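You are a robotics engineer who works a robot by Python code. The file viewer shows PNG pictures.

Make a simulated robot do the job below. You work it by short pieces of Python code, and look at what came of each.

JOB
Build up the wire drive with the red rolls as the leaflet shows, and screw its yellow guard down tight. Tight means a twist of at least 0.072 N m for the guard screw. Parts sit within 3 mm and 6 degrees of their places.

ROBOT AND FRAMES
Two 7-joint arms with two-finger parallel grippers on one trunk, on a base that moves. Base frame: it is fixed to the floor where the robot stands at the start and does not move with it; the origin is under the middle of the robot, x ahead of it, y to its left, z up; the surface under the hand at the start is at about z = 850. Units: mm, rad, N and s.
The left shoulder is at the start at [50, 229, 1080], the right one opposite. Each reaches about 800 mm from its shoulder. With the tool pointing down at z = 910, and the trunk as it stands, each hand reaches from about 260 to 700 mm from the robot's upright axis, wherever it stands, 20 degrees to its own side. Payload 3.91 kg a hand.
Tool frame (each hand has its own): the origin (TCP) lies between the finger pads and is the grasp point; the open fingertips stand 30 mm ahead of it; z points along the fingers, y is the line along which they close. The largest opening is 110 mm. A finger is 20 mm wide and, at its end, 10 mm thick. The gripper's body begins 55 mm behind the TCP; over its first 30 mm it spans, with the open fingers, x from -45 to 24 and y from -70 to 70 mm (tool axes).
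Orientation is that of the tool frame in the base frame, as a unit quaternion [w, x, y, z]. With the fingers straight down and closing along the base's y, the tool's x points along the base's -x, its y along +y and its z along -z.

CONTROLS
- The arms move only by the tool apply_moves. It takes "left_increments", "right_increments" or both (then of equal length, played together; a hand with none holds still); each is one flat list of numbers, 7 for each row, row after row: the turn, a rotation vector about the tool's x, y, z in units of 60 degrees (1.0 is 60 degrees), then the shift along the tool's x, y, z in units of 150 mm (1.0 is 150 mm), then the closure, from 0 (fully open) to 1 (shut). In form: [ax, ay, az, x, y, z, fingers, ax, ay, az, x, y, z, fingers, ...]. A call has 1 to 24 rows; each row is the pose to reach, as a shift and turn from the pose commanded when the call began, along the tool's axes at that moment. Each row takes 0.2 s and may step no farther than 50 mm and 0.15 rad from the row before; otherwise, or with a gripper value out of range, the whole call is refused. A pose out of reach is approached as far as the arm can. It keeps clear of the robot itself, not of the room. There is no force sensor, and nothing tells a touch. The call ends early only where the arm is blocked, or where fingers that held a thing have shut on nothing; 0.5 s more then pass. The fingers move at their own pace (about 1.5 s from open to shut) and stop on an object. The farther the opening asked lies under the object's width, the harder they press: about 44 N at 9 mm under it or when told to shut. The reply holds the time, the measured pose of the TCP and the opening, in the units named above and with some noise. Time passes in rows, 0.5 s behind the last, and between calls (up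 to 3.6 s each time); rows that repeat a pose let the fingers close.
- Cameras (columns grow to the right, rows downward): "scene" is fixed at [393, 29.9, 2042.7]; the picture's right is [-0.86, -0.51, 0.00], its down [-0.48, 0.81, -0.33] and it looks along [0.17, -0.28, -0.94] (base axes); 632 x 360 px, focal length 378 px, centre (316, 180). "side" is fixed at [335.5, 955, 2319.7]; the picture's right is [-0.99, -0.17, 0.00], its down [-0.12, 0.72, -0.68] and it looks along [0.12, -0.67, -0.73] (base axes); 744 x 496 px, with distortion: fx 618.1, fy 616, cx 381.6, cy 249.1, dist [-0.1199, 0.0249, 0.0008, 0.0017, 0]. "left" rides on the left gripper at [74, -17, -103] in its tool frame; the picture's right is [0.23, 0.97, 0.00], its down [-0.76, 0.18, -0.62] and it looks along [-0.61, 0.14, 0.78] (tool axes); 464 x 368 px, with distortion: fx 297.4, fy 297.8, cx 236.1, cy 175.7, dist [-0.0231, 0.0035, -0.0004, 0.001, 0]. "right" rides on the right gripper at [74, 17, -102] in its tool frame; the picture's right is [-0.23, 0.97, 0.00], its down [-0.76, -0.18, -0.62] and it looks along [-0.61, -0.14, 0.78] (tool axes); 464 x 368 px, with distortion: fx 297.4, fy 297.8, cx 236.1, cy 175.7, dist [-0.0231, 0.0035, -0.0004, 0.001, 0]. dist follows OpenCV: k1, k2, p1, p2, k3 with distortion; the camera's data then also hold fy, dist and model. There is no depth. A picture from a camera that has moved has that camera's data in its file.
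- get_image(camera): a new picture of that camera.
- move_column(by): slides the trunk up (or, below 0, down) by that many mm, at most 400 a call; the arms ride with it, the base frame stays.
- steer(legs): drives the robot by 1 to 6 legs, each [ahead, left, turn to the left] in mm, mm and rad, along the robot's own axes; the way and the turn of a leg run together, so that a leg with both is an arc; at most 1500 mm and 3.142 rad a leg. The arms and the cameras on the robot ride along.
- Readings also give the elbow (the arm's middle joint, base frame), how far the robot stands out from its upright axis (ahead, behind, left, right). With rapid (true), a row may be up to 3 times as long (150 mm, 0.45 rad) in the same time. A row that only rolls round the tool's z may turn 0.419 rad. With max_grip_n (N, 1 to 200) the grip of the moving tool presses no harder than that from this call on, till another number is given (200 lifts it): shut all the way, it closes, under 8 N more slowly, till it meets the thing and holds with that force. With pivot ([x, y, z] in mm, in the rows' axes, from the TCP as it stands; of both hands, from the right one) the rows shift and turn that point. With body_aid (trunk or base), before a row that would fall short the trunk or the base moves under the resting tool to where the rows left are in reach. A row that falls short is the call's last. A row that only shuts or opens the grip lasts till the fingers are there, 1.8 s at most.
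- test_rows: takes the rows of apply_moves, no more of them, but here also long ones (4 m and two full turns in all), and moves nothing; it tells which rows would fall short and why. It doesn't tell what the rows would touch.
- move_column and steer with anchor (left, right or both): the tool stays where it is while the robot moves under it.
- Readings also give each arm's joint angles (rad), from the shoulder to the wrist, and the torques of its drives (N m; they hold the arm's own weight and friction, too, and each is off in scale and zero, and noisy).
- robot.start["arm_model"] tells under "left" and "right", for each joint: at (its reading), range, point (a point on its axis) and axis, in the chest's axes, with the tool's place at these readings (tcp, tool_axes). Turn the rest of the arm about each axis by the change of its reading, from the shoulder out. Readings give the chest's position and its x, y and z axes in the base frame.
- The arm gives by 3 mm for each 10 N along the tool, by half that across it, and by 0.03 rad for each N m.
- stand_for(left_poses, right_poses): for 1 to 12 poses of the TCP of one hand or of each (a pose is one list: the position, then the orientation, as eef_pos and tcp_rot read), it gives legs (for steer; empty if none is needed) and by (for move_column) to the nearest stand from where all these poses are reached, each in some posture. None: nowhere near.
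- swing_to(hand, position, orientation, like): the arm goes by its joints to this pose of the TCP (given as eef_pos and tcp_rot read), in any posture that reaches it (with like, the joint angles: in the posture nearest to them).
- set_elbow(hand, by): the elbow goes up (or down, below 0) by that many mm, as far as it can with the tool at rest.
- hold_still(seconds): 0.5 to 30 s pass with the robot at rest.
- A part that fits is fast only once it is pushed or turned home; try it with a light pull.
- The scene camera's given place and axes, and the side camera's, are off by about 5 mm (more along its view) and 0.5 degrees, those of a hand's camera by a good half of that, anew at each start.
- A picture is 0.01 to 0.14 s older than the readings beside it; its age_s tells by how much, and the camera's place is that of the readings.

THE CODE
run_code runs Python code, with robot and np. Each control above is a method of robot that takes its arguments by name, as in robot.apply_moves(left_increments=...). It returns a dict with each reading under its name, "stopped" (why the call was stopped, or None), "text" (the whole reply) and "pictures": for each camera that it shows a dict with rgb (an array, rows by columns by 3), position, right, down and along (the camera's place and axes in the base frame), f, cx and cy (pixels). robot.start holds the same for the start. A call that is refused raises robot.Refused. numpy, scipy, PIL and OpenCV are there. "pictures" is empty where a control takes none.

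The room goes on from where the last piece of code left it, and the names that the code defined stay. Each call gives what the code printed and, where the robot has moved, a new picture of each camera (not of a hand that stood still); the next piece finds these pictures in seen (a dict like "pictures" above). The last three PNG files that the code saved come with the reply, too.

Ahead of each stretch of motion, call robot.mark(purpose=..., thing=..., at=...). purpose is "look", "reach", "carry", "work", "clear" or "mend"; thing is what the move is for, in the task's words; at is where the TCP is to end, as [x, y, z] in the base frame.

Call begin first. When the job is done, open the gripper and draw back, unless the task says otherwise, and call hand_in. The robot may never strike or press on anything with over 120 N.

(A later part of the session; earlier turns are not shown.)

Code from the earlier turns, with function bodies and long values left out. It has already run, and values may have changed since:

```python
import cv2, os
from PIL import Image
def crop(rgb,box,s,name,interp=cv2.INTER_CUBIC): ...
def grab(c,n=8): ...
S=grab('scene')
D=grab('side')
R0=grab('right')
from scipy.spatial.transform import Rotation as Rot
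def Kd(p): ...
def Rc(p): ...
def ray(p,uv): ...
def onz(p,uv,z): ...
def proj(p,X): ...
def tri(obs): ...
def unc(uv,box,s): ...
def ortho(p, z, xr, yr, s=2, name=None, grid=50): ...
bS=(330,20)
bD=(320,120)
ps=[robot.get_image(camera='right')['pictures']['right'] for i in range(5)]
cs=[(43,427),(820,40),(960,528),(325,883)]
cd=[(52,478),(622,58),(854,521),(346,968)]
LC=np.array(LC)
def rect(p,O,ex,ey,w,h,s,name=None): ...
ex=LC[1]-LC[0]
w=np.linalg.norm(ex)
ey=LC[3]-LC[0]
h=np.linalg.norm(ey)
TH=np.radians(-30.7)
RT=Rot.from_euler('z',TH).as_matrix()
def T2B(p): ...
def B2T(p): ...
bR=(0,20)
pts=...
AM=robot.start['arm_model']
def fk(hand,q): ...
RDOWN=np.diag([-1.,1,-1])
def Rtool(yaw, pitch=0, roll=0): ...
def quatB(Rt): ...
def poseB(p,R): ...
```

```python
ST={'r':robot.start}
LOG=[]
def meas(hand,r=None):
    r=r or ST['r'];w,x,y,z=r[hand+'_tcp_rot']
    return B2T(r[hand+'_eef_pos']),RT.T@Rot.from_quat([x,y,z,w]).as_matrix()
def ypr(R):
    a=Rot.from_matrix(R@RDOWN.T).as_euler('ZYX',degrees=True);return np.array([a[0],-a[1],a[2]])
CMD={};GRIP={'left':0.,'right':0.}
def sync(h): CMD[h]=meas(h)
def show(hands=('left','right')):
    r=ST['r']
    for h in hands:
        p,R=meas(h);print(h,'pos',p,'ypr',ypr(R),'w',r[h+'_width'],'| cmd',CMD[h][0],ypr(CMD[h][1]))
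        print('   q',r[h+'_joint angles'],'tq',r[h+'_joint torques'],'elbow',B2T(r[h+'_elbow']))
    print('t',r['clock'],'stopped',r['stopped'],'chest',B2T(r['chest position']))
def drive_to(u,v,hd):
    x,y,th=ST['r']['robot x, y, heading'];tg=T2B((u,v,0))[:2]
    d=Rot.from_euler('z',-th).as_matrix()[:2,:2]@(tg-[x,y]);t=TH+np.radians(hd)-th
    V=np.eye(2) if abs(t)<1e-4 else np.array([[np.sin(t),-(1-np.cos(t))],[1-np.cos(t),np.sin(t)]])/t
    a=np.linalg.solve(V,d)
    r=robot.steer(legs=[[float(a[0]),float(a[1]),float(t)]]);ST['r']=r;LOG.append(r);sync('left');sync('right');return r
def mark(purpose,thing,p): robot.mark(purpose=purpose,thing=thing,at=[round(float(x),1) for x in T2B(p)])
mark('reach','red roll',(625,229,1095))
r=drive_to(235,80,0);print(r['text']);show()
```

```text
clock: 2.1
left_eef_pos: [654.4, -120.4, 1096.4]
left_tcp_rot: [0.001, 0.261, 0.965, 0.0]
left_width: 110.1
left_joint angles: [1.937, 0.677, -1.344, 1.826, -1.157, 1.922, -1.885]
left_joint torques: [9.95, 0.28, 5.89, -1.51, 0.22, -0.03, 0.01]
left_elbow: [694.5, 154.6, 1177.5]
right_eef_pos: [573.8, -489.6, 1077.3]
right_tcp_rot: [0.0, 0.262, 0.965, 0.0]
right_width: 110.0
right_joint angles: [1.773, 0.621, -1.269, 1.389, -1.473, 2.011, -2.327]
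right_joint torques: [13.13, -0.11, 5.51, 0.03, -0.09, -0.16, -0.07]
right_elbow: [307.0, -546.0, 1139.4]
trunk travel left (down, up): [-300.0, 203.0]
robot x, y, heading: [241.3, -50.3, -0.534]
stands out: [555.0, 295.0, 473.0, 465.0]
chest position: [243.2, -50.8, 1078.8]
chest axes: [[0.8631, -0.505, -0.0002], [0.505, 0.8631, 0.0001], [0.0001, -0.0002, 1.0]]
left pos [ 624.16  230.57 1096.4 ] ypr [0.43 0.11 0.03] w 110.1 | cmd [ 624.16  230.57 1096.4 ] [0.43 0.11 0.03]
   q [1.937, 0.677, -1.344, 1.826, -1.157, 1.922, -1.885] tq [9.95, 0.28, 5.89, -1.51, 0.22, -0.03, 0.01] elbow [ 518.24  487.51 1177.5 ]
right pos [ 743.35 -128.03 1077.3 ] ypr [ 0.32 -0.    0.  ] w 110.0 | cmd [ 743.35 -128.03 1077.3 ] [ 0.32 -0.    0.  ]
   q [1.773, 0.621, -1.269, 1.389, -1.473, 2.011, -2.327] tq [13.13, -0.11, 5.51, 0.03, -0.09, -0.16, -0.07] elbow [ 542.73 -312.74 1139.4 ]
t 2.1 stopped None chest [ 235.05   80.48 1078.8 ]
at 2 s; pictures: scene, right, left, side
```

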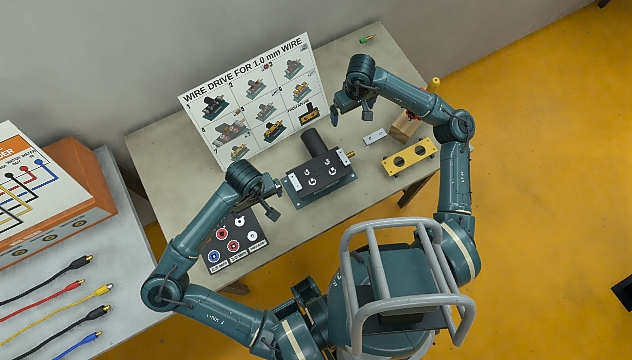

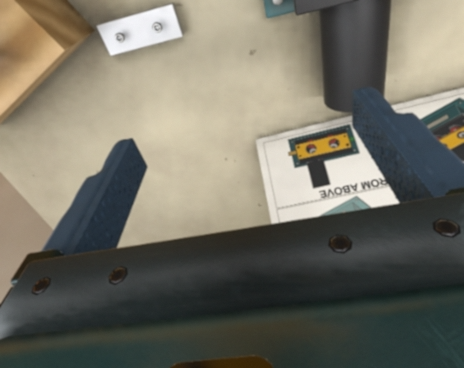

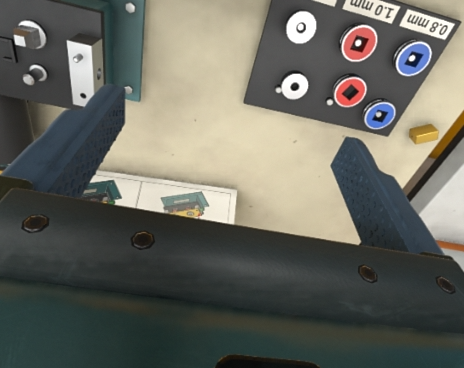

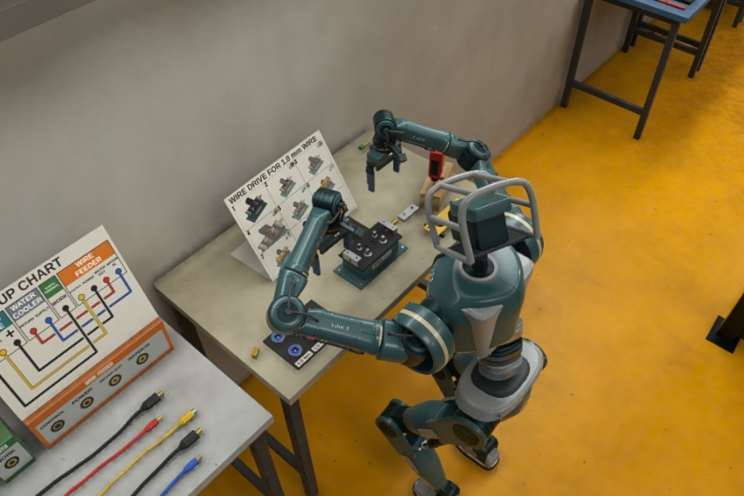

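```python
V={}
def toT(p):
    q=dict(p)
    for k in('position','right','down','along'): q[k]=RT.T@np.array(p[k],float)
    return q
def snap(name,c,n=6):
    q=toT(grab(c,n));q['cam']=c
    if c in('left','right'): q['tcp']=meas(c);q['w']=ST['r'][c+'_width'];q['cmd']=CMD[c]
    q['r']={k:v for k,v in ST['r'].items() if k not in('pictures','text')}
    V[name]=q;return q
V['S0']=toT(S);V['D0']=toT(D);V['R0']=toT(R0);V['R0']['tcp']=meas('right',robot.start);V['R0']['cam']='right';V['S0']['cam']='scene';V['D0']['cam']='side'
snap('L1','left');snap('R1','right');snap('S1','scene');snap('D1','side')
crop(V['L1']['rgb'],(232,0,464,160),6,'a.png')
crop(V['L1']['rgb'],(0,0,250,230),5,'b.png')
crop(V['R1']['rgb'],(80,0,400,220),4,'c.png')
```

```text
at 2 s; pictures: a.png, b.png, c.png
```

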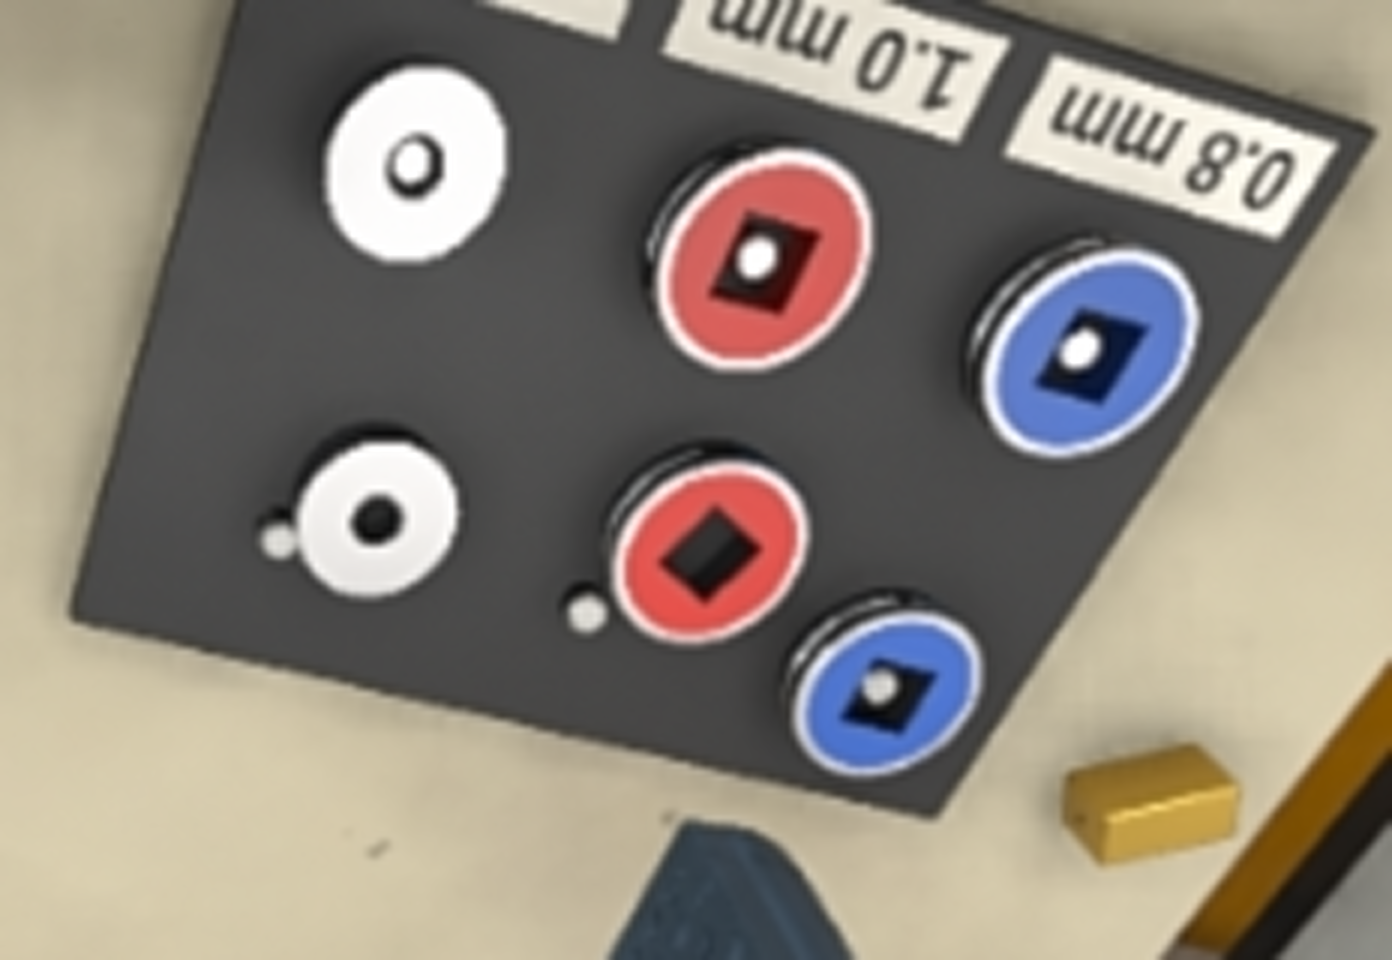

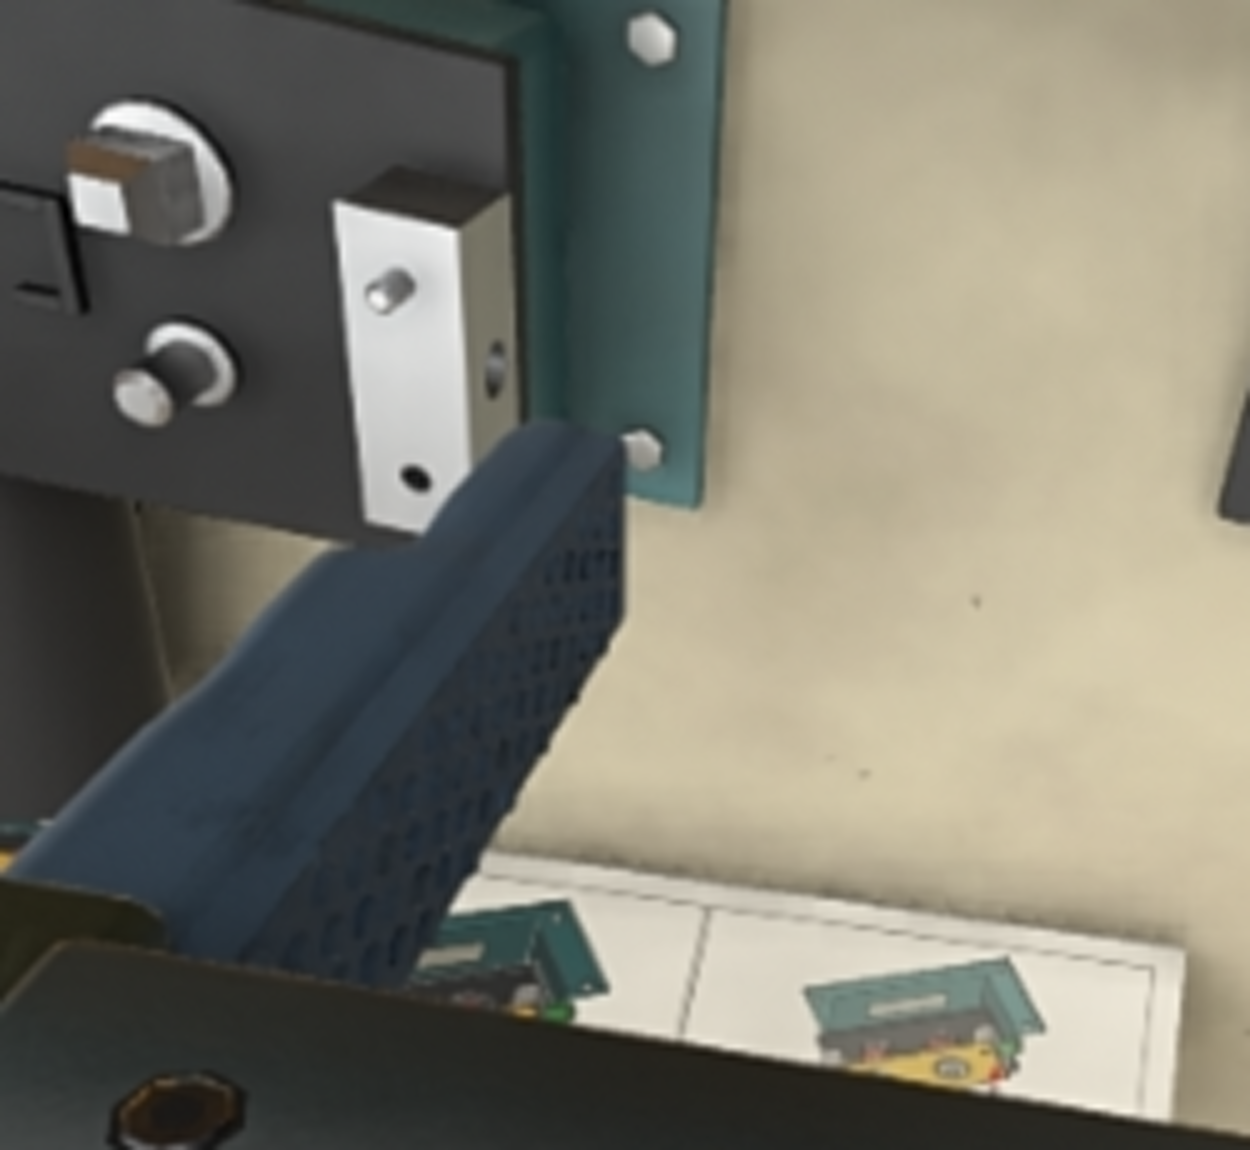

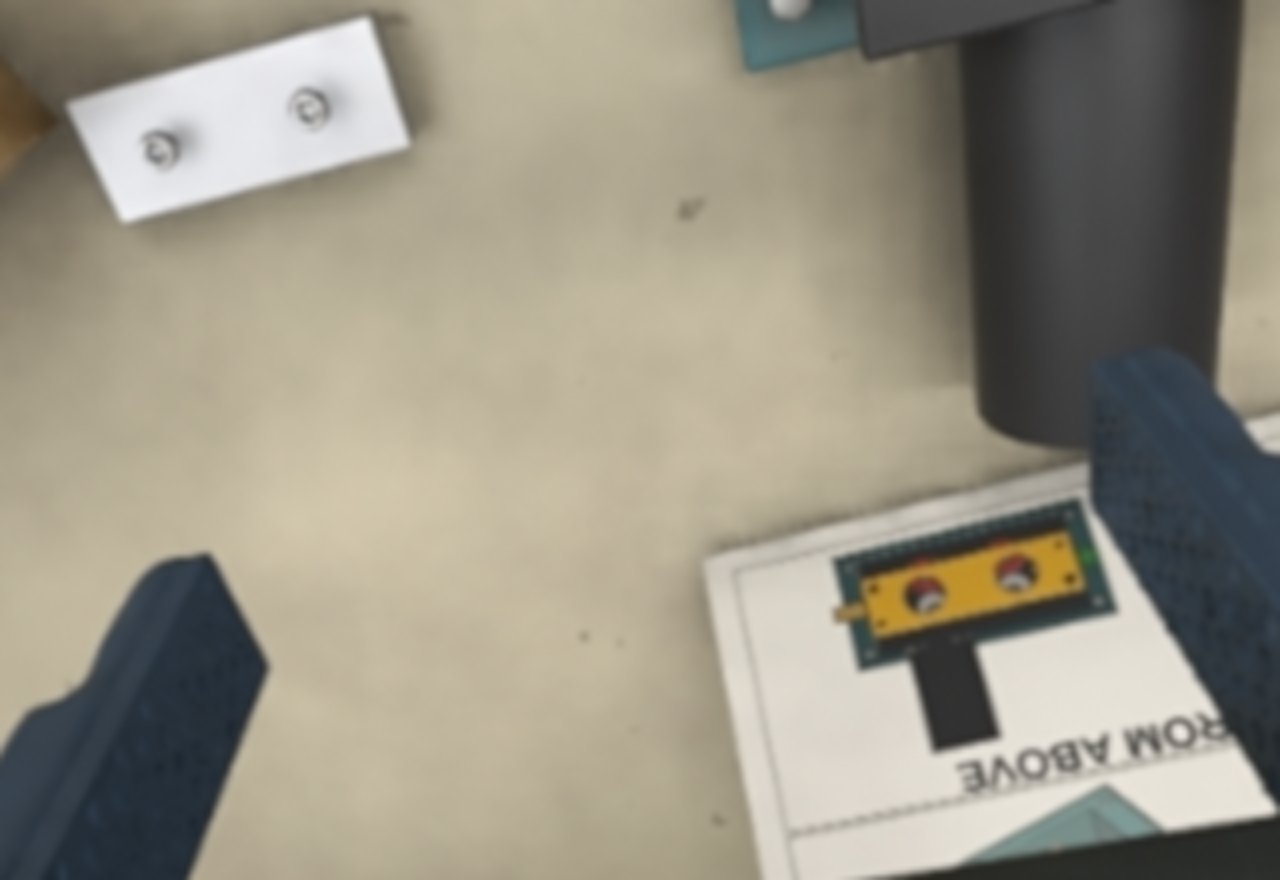

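```python
L1=V['L1'];S0=V['S0'];S1=V['S1'];D1=V['D1'];D0=V['D0']
for n,a,b in [('red1',(764,260),(547,447)),('red2',(711,552),(456,352)),('pr1',(415,164),(699,367)),('pr2',(377,519),(598,253)),('blue1',(1091,352),(392,530)),('blue2',(887,692),(319,369)),('peg r2',(586,612),(474,293)),('peg p2',(280,540),(626,213)),('board BR',(72,620),(675,115)),('board BL',(935,820),(215,352))]:
    print(n,*tri([(L1,unc(a,(232,0),6)),(S0,unc(b,(165,190),8))]))
for n,a,b in [('Lhole',(416,478),(660,544)),('Lshaft',(100,203),(548,432)),('Lpin',(138,397),(531,502)),('blockFL',(457,232),(722,452)),('bolt',(652,40),(750,297))]:
    print(n,*tri([(L1,unc(a,(0,0),5)),(V['R0'],unc(b,bR,3))]))
ortho(L1,876,(560,740),(260,540),5,'a.png',20)
a=ortho(L1,945,(610,730),(-90,140),3,None,20);b=ortho(V['R0'],945,(610,730),(-90,140),3,None,20);c=ortho(S1,945,(610,730),(-90,140),3,None,20);d=ortho(D1,945,(610,730),(-90,140),3,None,20)
Image.fromarray(np.vstack([np.hstack([a,b]),np.hstack([c,d])])).save('b.png')
crop(S1['rgb'],(270,110,450,220),8,'c.png')
```

```text
red1 [608.89 359.79 869.03] [array([-0.7,  5.4]), array([1.1, 1.3])]
red2 [662.88 378.59 859.64] [array([-1.6,  3.8]), array([0.6, 1.4])]
pr1 [607.38 293.39 877.15] [array([0.6, 5.7]), array([1.3, 1. ])]
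pr2 [676.07 314.14 848.16] [array([-1.8,  3.6]), array([0.4, 1.4])]
blue1 [608.9  425.95 867.3 ] [array([-1.2,  4.7]), array([1. , 1.3])]
blue2 [682.47 429.11 859.14] [array([-1.9,  3.5]), array([0.5, 1.4])]
peg r2 [685.29 364.78 846.71] [array([-1.8,  3.4]), array([0.4, 1.4])]
peg p2 [689.17 298.55 836.8 ] [array([-2.1,  3.3]), array([0.2, 1.4])]
board BR [734.35 265.51 792.39] [array([-1.8,  1.2]), array([-0.3,  0.9])]
board BL [713.55 465.58 845.29] [array([-1.7,  2.6]), array([0.3, 1.3])]
Lhole [689.59 104.36 944.93] [array([ 0.4, -0.5]), array([-0.3,  0.4])]
Lshaft [653.67  55.86 942.55] [array([ 0.2, -0.2]), array([-0.2,  0.2])]
Lpin [686.66  55.94 942.01] [array([ 0.5, -0.6]), array([-0.4,  0.5])]
blockFL [644.66 113.21 942.58] [array([ 0.6, -0.8]), array([-0.5,  0.6])]
bolt [628.47 120.7  857.19] [array([ 0.4, -0.5]), array([-0.4,  0.4])]
at 2 s; pictures: a.png, b.png, c.png
```

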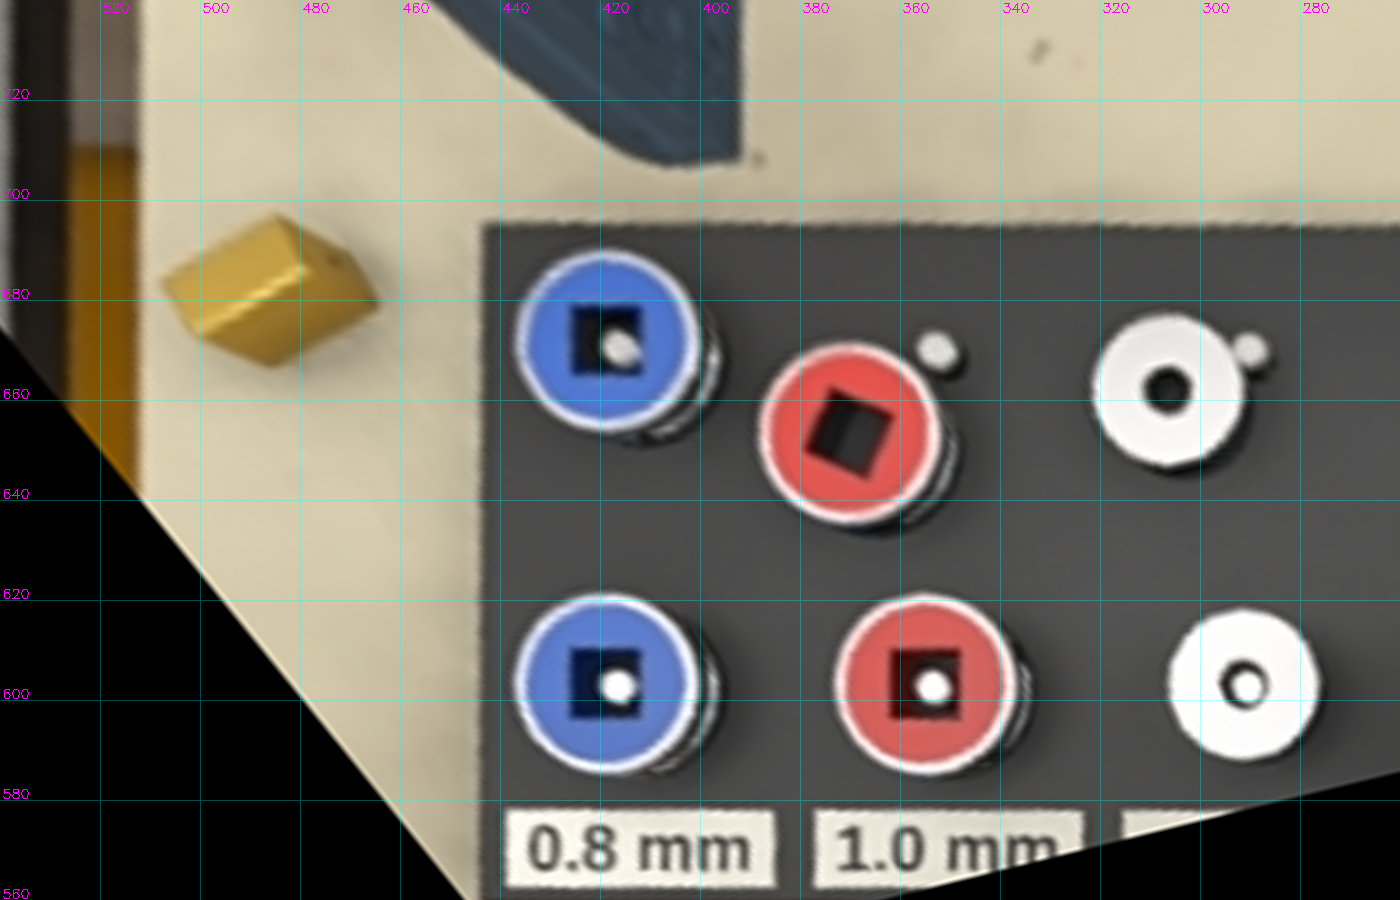

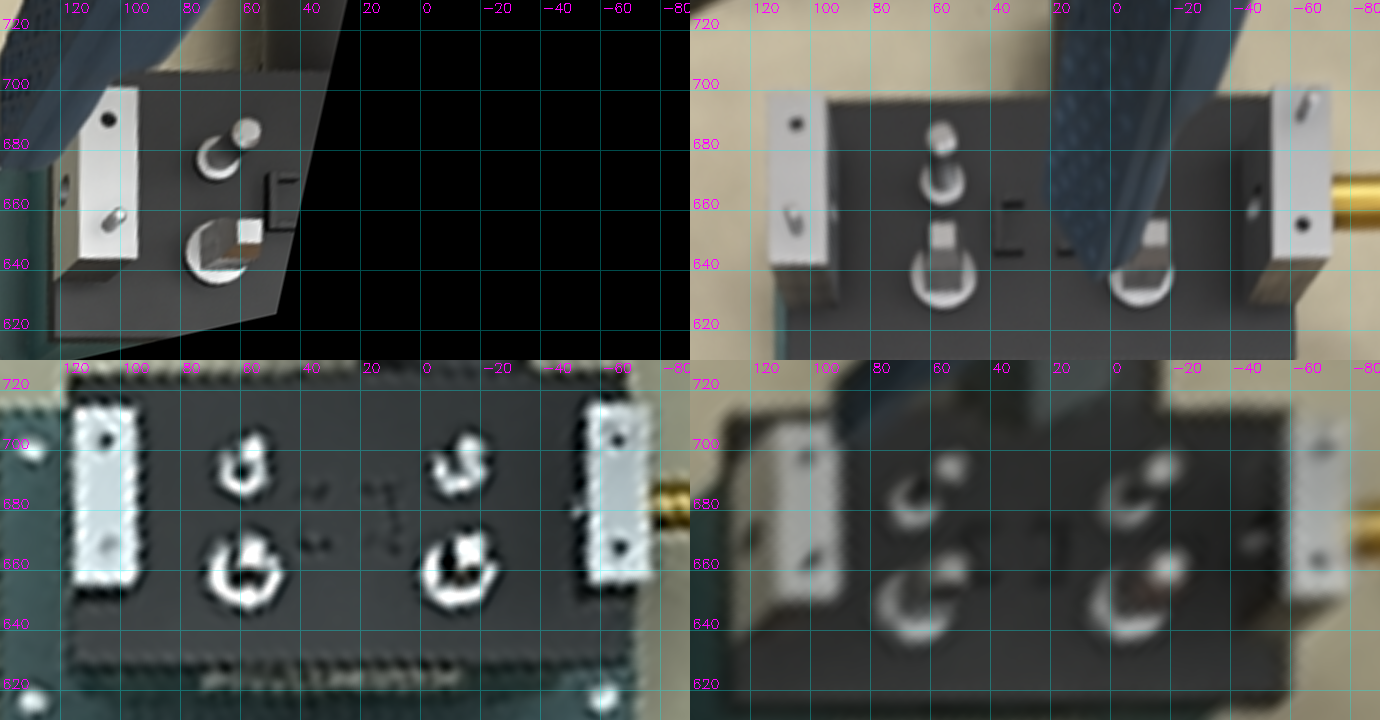

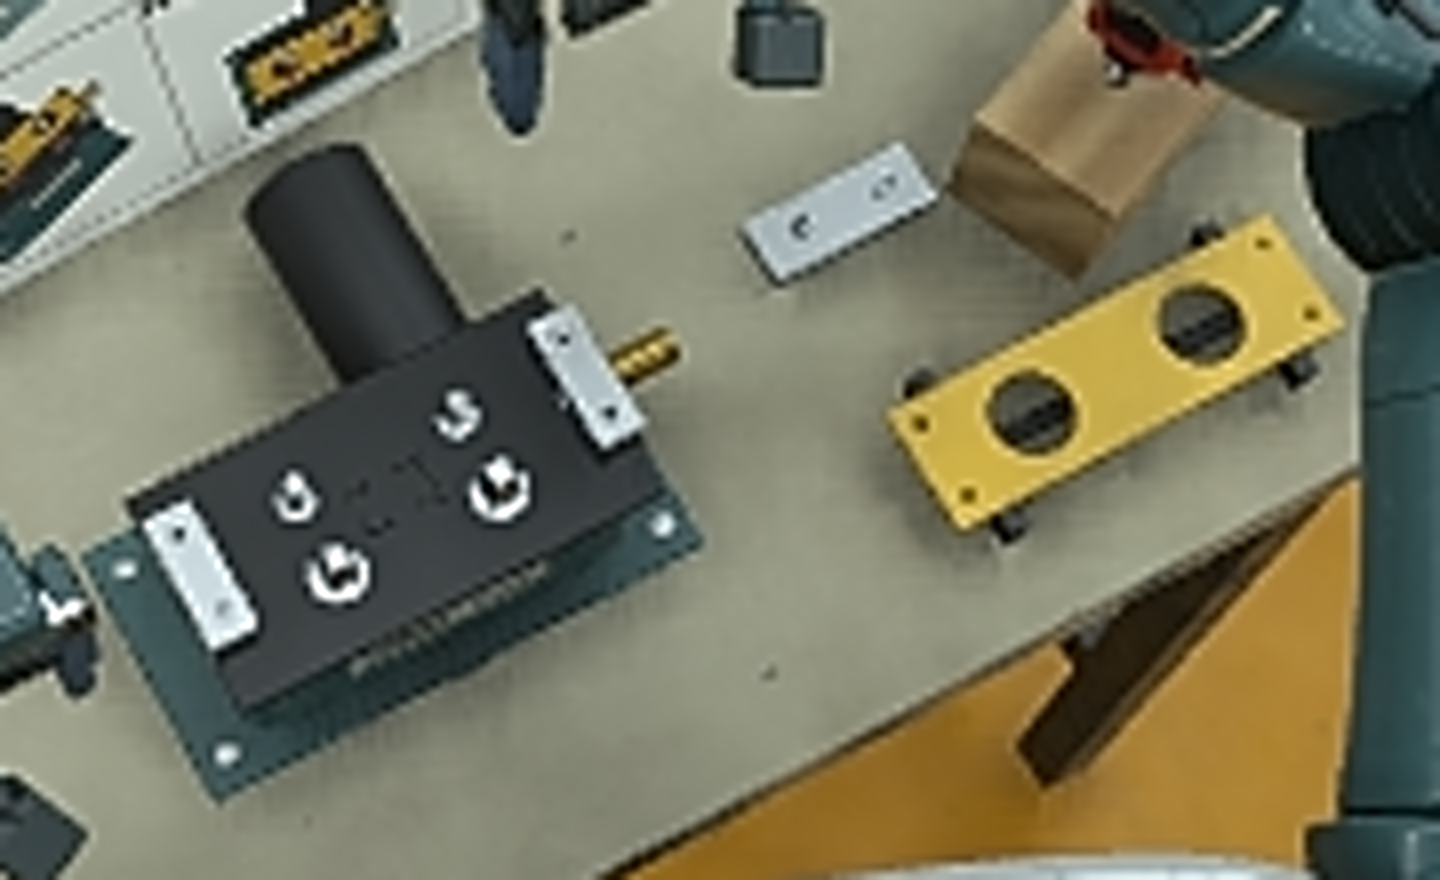

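```python
from scipy.spatial.transform import Slerp
from scipy.ndimage import gaussian_filter1d
def handeye(v):
    p,R=v['tcp'];return R.T@(v['position']-p),Rc(v)@R
for n in('L1','R0','R1'): print(n,handeye(V[n])[0],Rot.from_matrix(handeye(V[n])[1]).as_rotvec(degrees=True))
HE={'left':handeye(V['L1']),'right':handeye(V['R1'])}
INTR={k:V['L1'][k] for k in('f','fy','cx','cy','dist')}
def camat(hand,p,R):
    t,M=HE[hand];W=M@R.T
    return dict(INTR,position=np.array(p)+R@t,right=W[0],down=W[1],along=W[2])
def gw(w): return float(np.clip(1-w/110,0,1))
def plan(hand,wps,n=None,blend=0.2,wmax=0.62):
    """wps: (pos,R,opening or None,speed mm/s). Returns list of (p,R,g) each 0.2 s, corners rounded."""
    p0,R0_=CMD[hand];P=[np.array(p0,float)];Rs=[R0_];G=[GRIP[hand]];T=[0.]
    for p,R,w,sp in wps:
        p=P[-1] if p is None else np.array(p,float);R=Rs[-1] if R is None else R;g=G[-1] if w is None else gw(w)
        a=np.linalg.norm(Rot.from_matrix(Rs[-1].T@R).as_rotvec())
        T.append(T[-1]+max(np.linalg.norm(p-P[-1])/sp,a/wmax,0.05));P.append(p);Rs.append(R);G.append(g)
    T=np.array(T);Q=Rot.from_matrix(np.array(Rs))
    N=max(int(np.ceil((T[-1]+2*blend)/0.2-1e-6)),n or 0);T=T*(N*0.2-2*blend)/T[-1]
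    sl=Slerp(T,Q);P=np.array(P);out=[]
    for k in range(1,N+1):
        ts=np.clip(k*0.2-blend+np.linspace(-blend,blend,21),0,T[-1])
        out.append((np.array([np.interp(ts,T,P[:,i]).mean() for i in range(3)]),sl(ts).mean().as_matrix(),float(np.clip(np.interp(ts,T,G).mean(),0,1))))
    return out
def rows(hand,seq):
    p0,R0_=CMD[hand];o=[]
    for p,R,g in seq:
        o+=list(Rot.from_matrix(R0_.T@R).as_rotvec()/np.radians(60))+list(R0_.T@(p-p0)/150)+[g]
    return [float(x) for x in o]
def test(**seqs):
    kw={}
    for h,s in seqs.items():
        if len(s)>24: s=[s[i] for i in np.linspace(0,len(s)-1,24).round().astype(int)]
        print(h,len(seqs[h]),'rows:',robot.test_rows(**{h+'_increments':rows(h,s)})['text'])
def run(left=None,right=None,**kw):
    seqs={h:list(s) for h,s in(('left',left),('right',right)) if s}
    N=max(len(s) for s in seqs.values())
    for s in seqs.values(): s+= [s[-1]]*(N-len(s))
    for i in range(0,N,24):
        r=robot.apply_moves(**{h+'_increments':rows(h,s[i:i+24]) for h,s in seqs.items()},**kw)
        ST['r']=r;LOG.append({k:v for k,v in r.items() if k!='pictures'})
        for h,s in seqs.items():
            e=s[i:i+24][-1];CMD[h]=(e[0],e[1]);GRIP[h]=e[2]
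        if r['stopped']:
            print('STOPPED',r['stopped'],r['text'])
            for h in seqs: sync(h)
            break
    show(tuple(seqs));return r
LT=np.array([B2T(x) for x in LC])-[8,0,0]
def simview(hand,p,R,base):
    c=camat(hand,p,R);im=np.ascontiguousarray(base['rgb'].astype(np.uint8))
    f=lambda a,b: LT[0]+(LT[1]-LT[0])*a+(LT[3]-LT[0])*b
    for a in(0,1/3,2/3,1): cv2.polylines(im,[proj(c,[f(a,.1),f(a,1)]).astype(np.int32)],False,(255,0,0))
    for b in(.1,.4,.7,1): cv2.polylines(im,[proj(c,[f(0,b),f(1,b)]).astype(np.int32)],False,(255,0,0))
    cv2.polylines(im,[proj(c,[(645,113,943),(701,113,943),(701,-73,943),(645,-73,943)]).astype(np.int32)],True,(0,255,0))
    return im
c=[((760,-70,1110),Rtool(42,36)),((760,-130,1130),Rtool(55,35)),((720,-140,1110),Rtool(50,36)),((770,-40,1120),Rtool(38,32))]
ims=[simview('right',p,R,V['R1']) for p,R in c]
Image.fromarray(np.vstack([np.hstack(ims[:2]),np.hstack(ims[2:])])).save('a.png')
for p,R in c: test(right=plan('right',[(p,R,None,150)]))
```

```text
L1 [  72.86  -17.81 -101.45] [ 32.61  25.75 -73.77]
R0 [  73.9   17.8 -101.9] [ 27.37  34.61 -98.66]
R1 [  73.58   18.54 -101.5 ] [ 27.35  34.56 -98.8 ]
right 10 rows: every row is in reach
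right 12 rows: right hand would fall short: row 9, 10, 11, 12 (row 9: joint 7 at its end (1 is at the shoulder); short by 4.0 mm and 0.087 rad; another posture of the arm reaches the last pose; with body_aid the robot looks for a place from which the rows are in reach)
right 11 rows: right hand would fall short: row 10, 11 (row 10: joint 7 at its end (1 is at the shoulder); short by 4.0 mm and 0.105 rad; another posture of the arm reaches the last pose; with body_aid the robot looks for a place from which the rows are in reach)
right 9 rows: every row is in reach
at 2 s; pictures: scene, side, a.png
```

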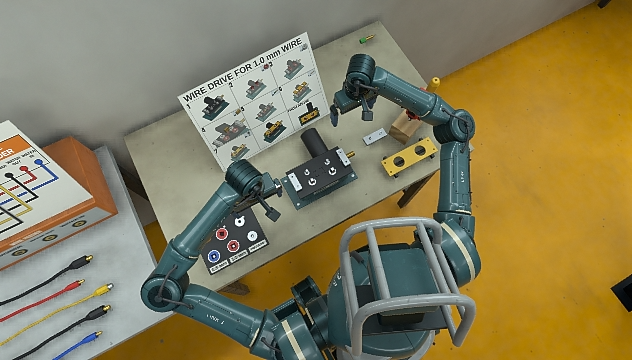

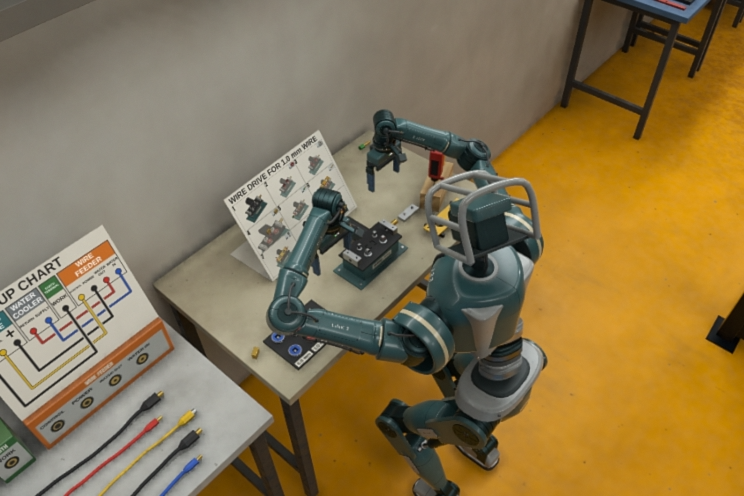

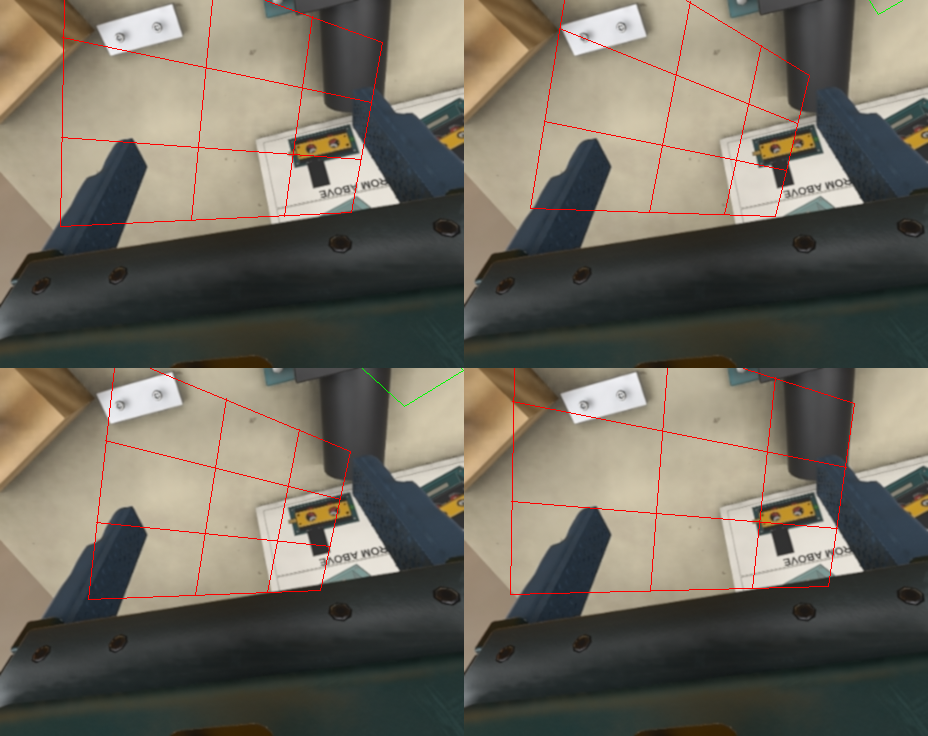

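```python
mark('reach','red roll',(606,360,950))
l=plan('left',[((606,355,1000),Rtool(0),60,170),((606,360,950),None,52,120)],n=9)
r_=plan('right',[((770,-40,1120),Rtool(40,31),None,150)])
run(left=l,right=r_)
snap('L2','left');snap('R2','right')
ex=LT[1]-LT[0];ey=LT[3]-LT[0]
rect(V['R2'],LT[0],ex/np.linalg.norm(ex),ey/np.linalg.norm(ey),425,305,3.5,'a.png')
crop(V['L2']['rgb'],(0,0,464,260),3,'b.png')
```

```text
left pos [603.67 359.48 950.  ] ypr [-0.04  0.09 -0.33] w 52.6 | cmd [606. 360. 950.] [ 0. -0.  0.]
   q [1.74, 1.19, -1.555, 2.133, -1.422, 1.677, -2.197] tq [7.48, -0.48, 6.15, -0.34, 0.28, -0.02, 0.05] elbow [ 414.14  588.98 1103.7 ]
right pos [ 770.38  -40.57 1121.3 ] ypr [40.13 30.94 -0.11] w 110.0 | cmd [ 770.  -40. 1120.] [40. 31.  0.]
   q [1.826, 0.651, -1.271, 1.578, -1.506, 1.499, -2.859] tq [12.95, -0.42, 6.03, -0.96, -0.24, -0.54, -0.05] elbow [ 536.23 -320.79 1150.7 ]
t 4.6 stopped None chest [ 234.67   80.14 1081.1 ]
at 5 s; pictures: scene, right, left, side, a.png, b.png
```

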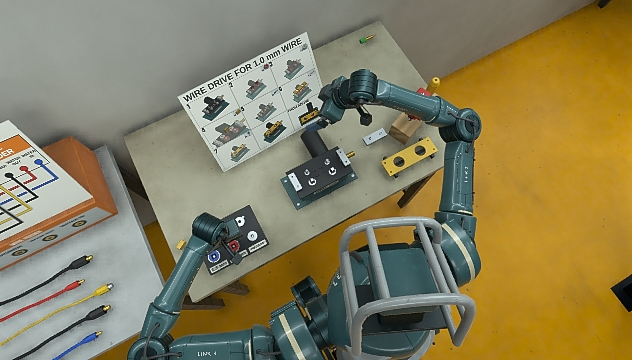

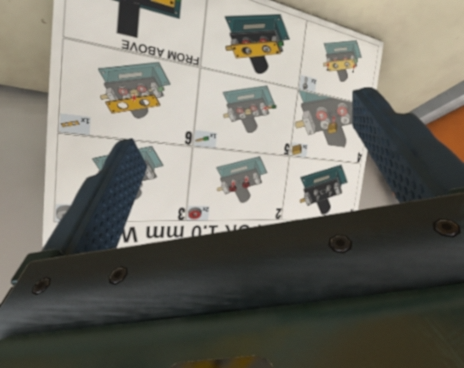

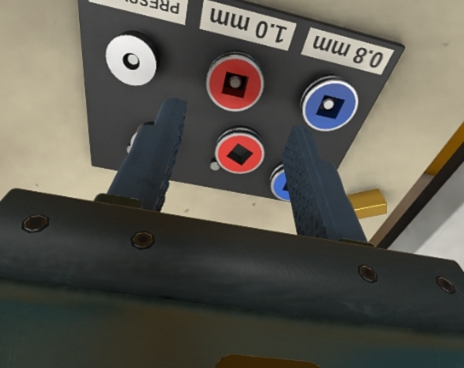

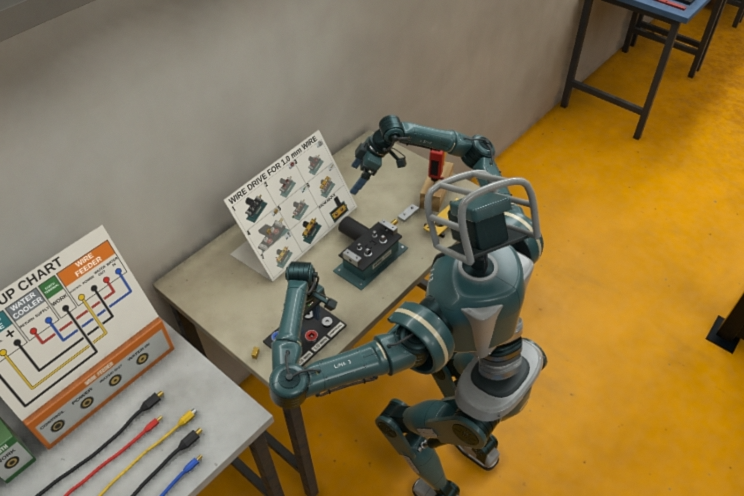

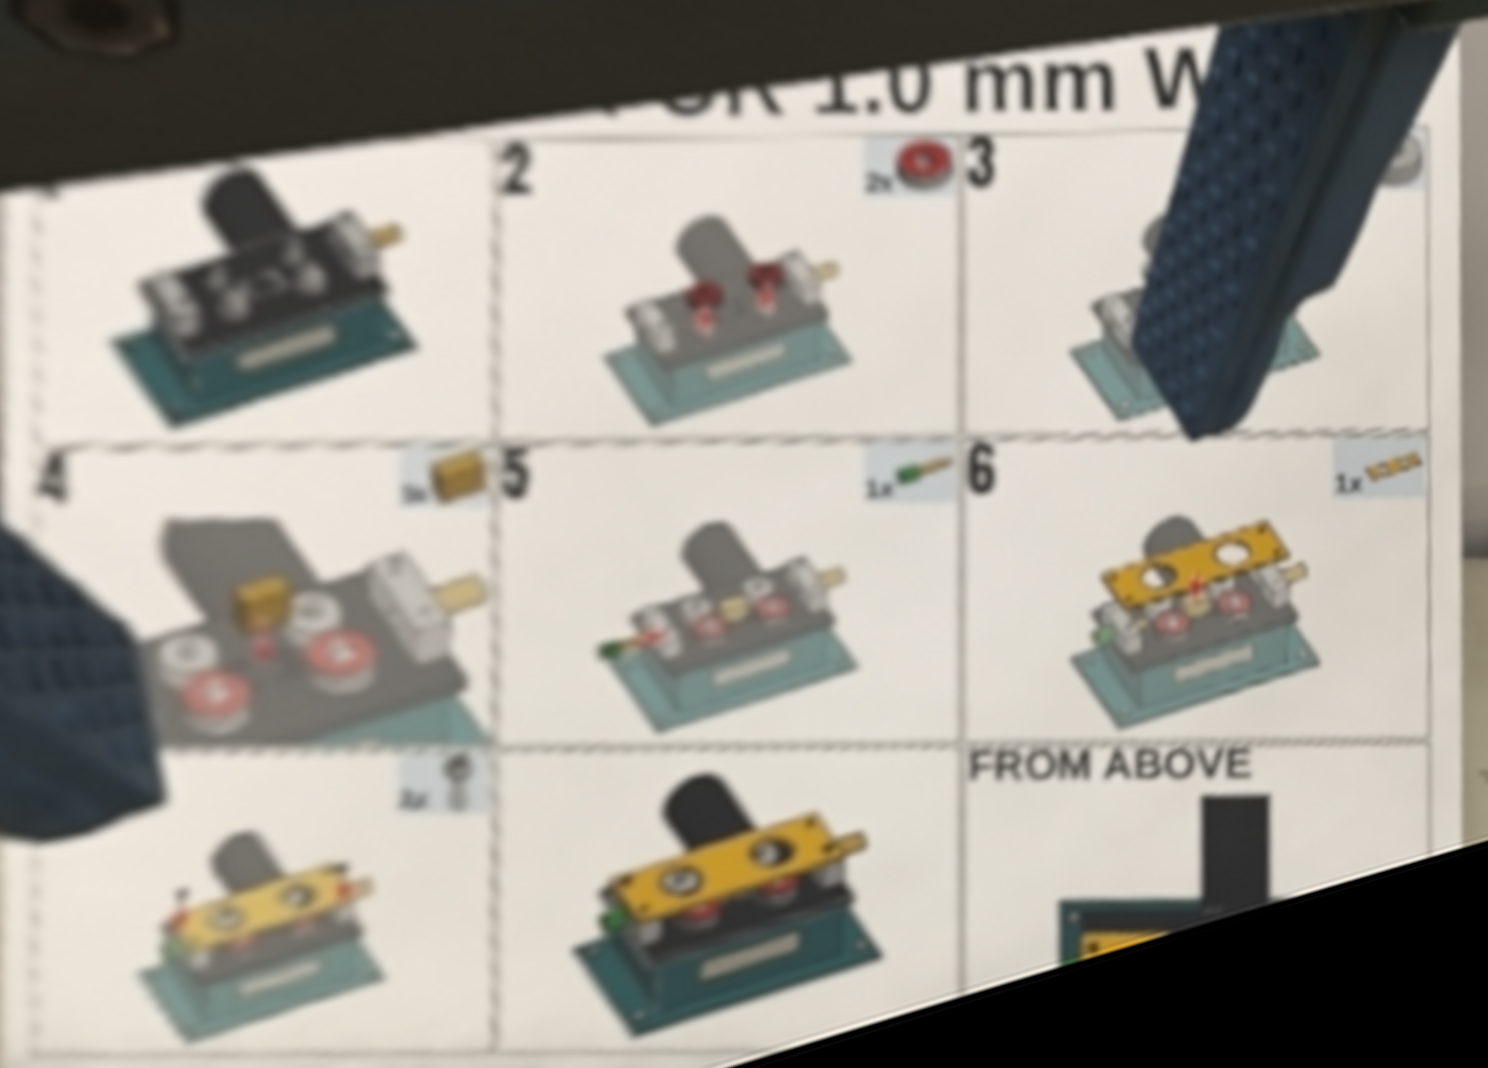

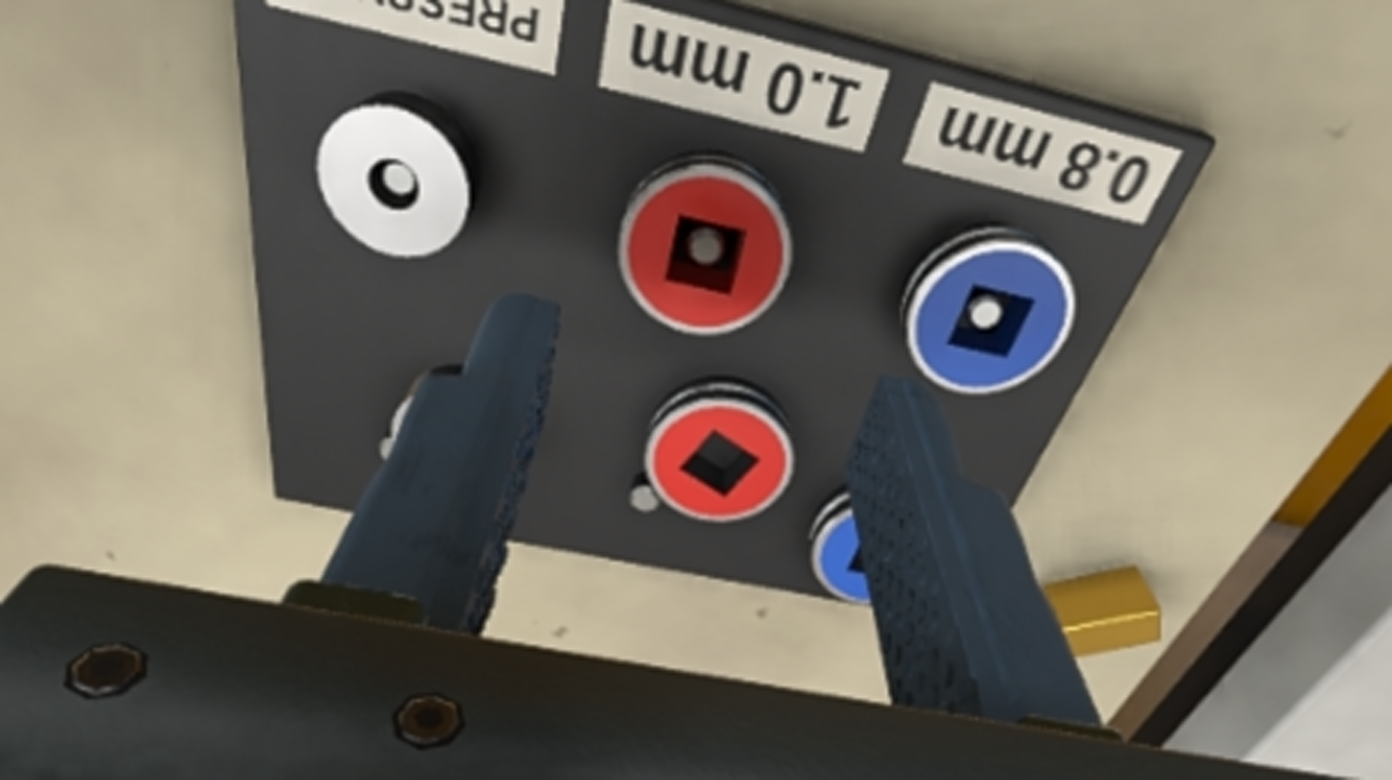

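```python
def zoom(v,box,s,gam=1.0,step=10,pts=None,lines=None):
    x0,y0,x1,y1=box
    M=np.array([[1/s,0,x0],[0,1/s,y0]],np.float32)   # zoomed px (i,j) -> (x0+i/s,y0+j/s)
    im=cv2.warpAffine(v['rgb'].astype(np.float32),M,(int((x1-x0)*s),int((y1-y0)*s)),flags=cv2.INTER_CUBIC|cv2.WARP_INVERSE_MAP)
    im=np.ascontiguousarray((255*(np.clip(im,0,255)/255)**gam).astype(np.uint8))
    if step:
        for x in range(int(np.ceil(x0/step))*step,int(x1),step):
            c=int((x-x0)*s);cv2.line(im,(c,0),(c,6),(255,0,255),1);cv2.putText(im,str(x),(c+2,16),0,.4,(255,0,255),1)
        for y in range(int(np.ceil(y0/step))*step,int(y1),step):
            c=int((y-y0)*s);cv2.line(im,(0,c),(6,c),(255,0,255),1);cv2.putText(im,str(y),(8,c+4),0,.4,(255,0,255),1)
    for q in (pts if pts is not None else []):
        c=tuple(np.round((np.array(q)-[x0,y0])*s).astype(int));cv2.drawMarker(im,(int(c[0]),int(c[1])),(0,255,0),0,9,1)
    for L in (lines or []):
        cv2.polylines(im,[np.round((np.array(L)-[x0,y0])*s*16).astype(np.int32)],False,(0,255,0),1,cv2.LINE_AA,4)
    return im
def save(n,*rows_):
    rs=[]
    for r in rows_:
        r=r if isinstance(r,(list,tuple)) else [r];H=max(i.shape[0] for i in r)
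        rs.append(np.hstack([np.pad(i,((0,H-i.shape[0]),(0,0),(0,0))) for i in r]))
    W=max(i.shape[1] for i in rs)
    Image.fromarray(np.vstack([np.pad(i,((0,0),(0,W-i.shape[1]),(0,0))) for i in rs])).save(n)
save('a.png',[zoom(V['L1'],(90,75,150,135),10,.6),zoom(V['L1'],(320,125,380,185),10,.6)],[zoom(V['L2'],(145,85,205,145),10,.6),zoom(V['L2'],(270,115,330,175),10,.6)])
save('b.png',[zoom(V['R1'],(100,125,160,185),10,.6),zoom(V['R0'],(340,78,400,138),10,.6)])
for n in('L1','L2','R0','R1','R2'): print(n,handeye(V[n])[0],Rot.from_matrix(handeye(V[n])[1]).as_rotvec(degrees=True))
def fkpose(hand,r):
    p,R,_=fk(hand,r[hand+'_joint angles']);C=np.array(r['chest axes']).T
    return B2T(np.array(r['chest position'])+C@p),RT.T@C@R
for n in('L1','L2','R0','R1','R2'):
    v=V[n];p,R=fkpose(v['cam'],v['r']);print(n,p,ypr(R),v['tcp'][0],ypr(v['tcp'][1]))
c=camat('left',(0,0,0),np.eye(3))
for w in(110.1,52.6): print(proj(c,[(x,s*w/2,30) for s in(-1,1) for x in(10,-10)]))
```

```text
L1 [  72.86  -17.81 -101.45] [ 32.61  25.75 -73.77]
L2 [  71.1   -18.31 -102.61] [ 32.5   25.84 -73.71]
R0 [  73.9   17.8 -101.9] [ 27.37  34.61 -98.66]
R1 [  73.58   18.54 -101.5 ] [ 27.35  34.56 -98.8 ]
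R2 [  74.02   20.06 -100.71] [ 27.33  34.54 -98.65]
L1 [ 623.17  231.36 1094.69] [0.37 0.04 0.01] [ 624.16  230.57 1096.4 ] [0.43 0.11 0.03]
L2 [603.94 359.46 950.48] [-0.07  0.08 -0.37] [603.67 359.48 950.  ] [-0.04  0.09 -0.33]
Traceback (most recent call last):
  File "code12", line 31, in <module>
    v=V[n];p,R=fkpose(v['cam'],v['r']);print(n,p,ypr(R),v['tcp'][0],ypr(v['tcp'][1]))
                               ~^^^^^
KeyError: 'r'
at 5 s; pictures: a.png, b.png
```

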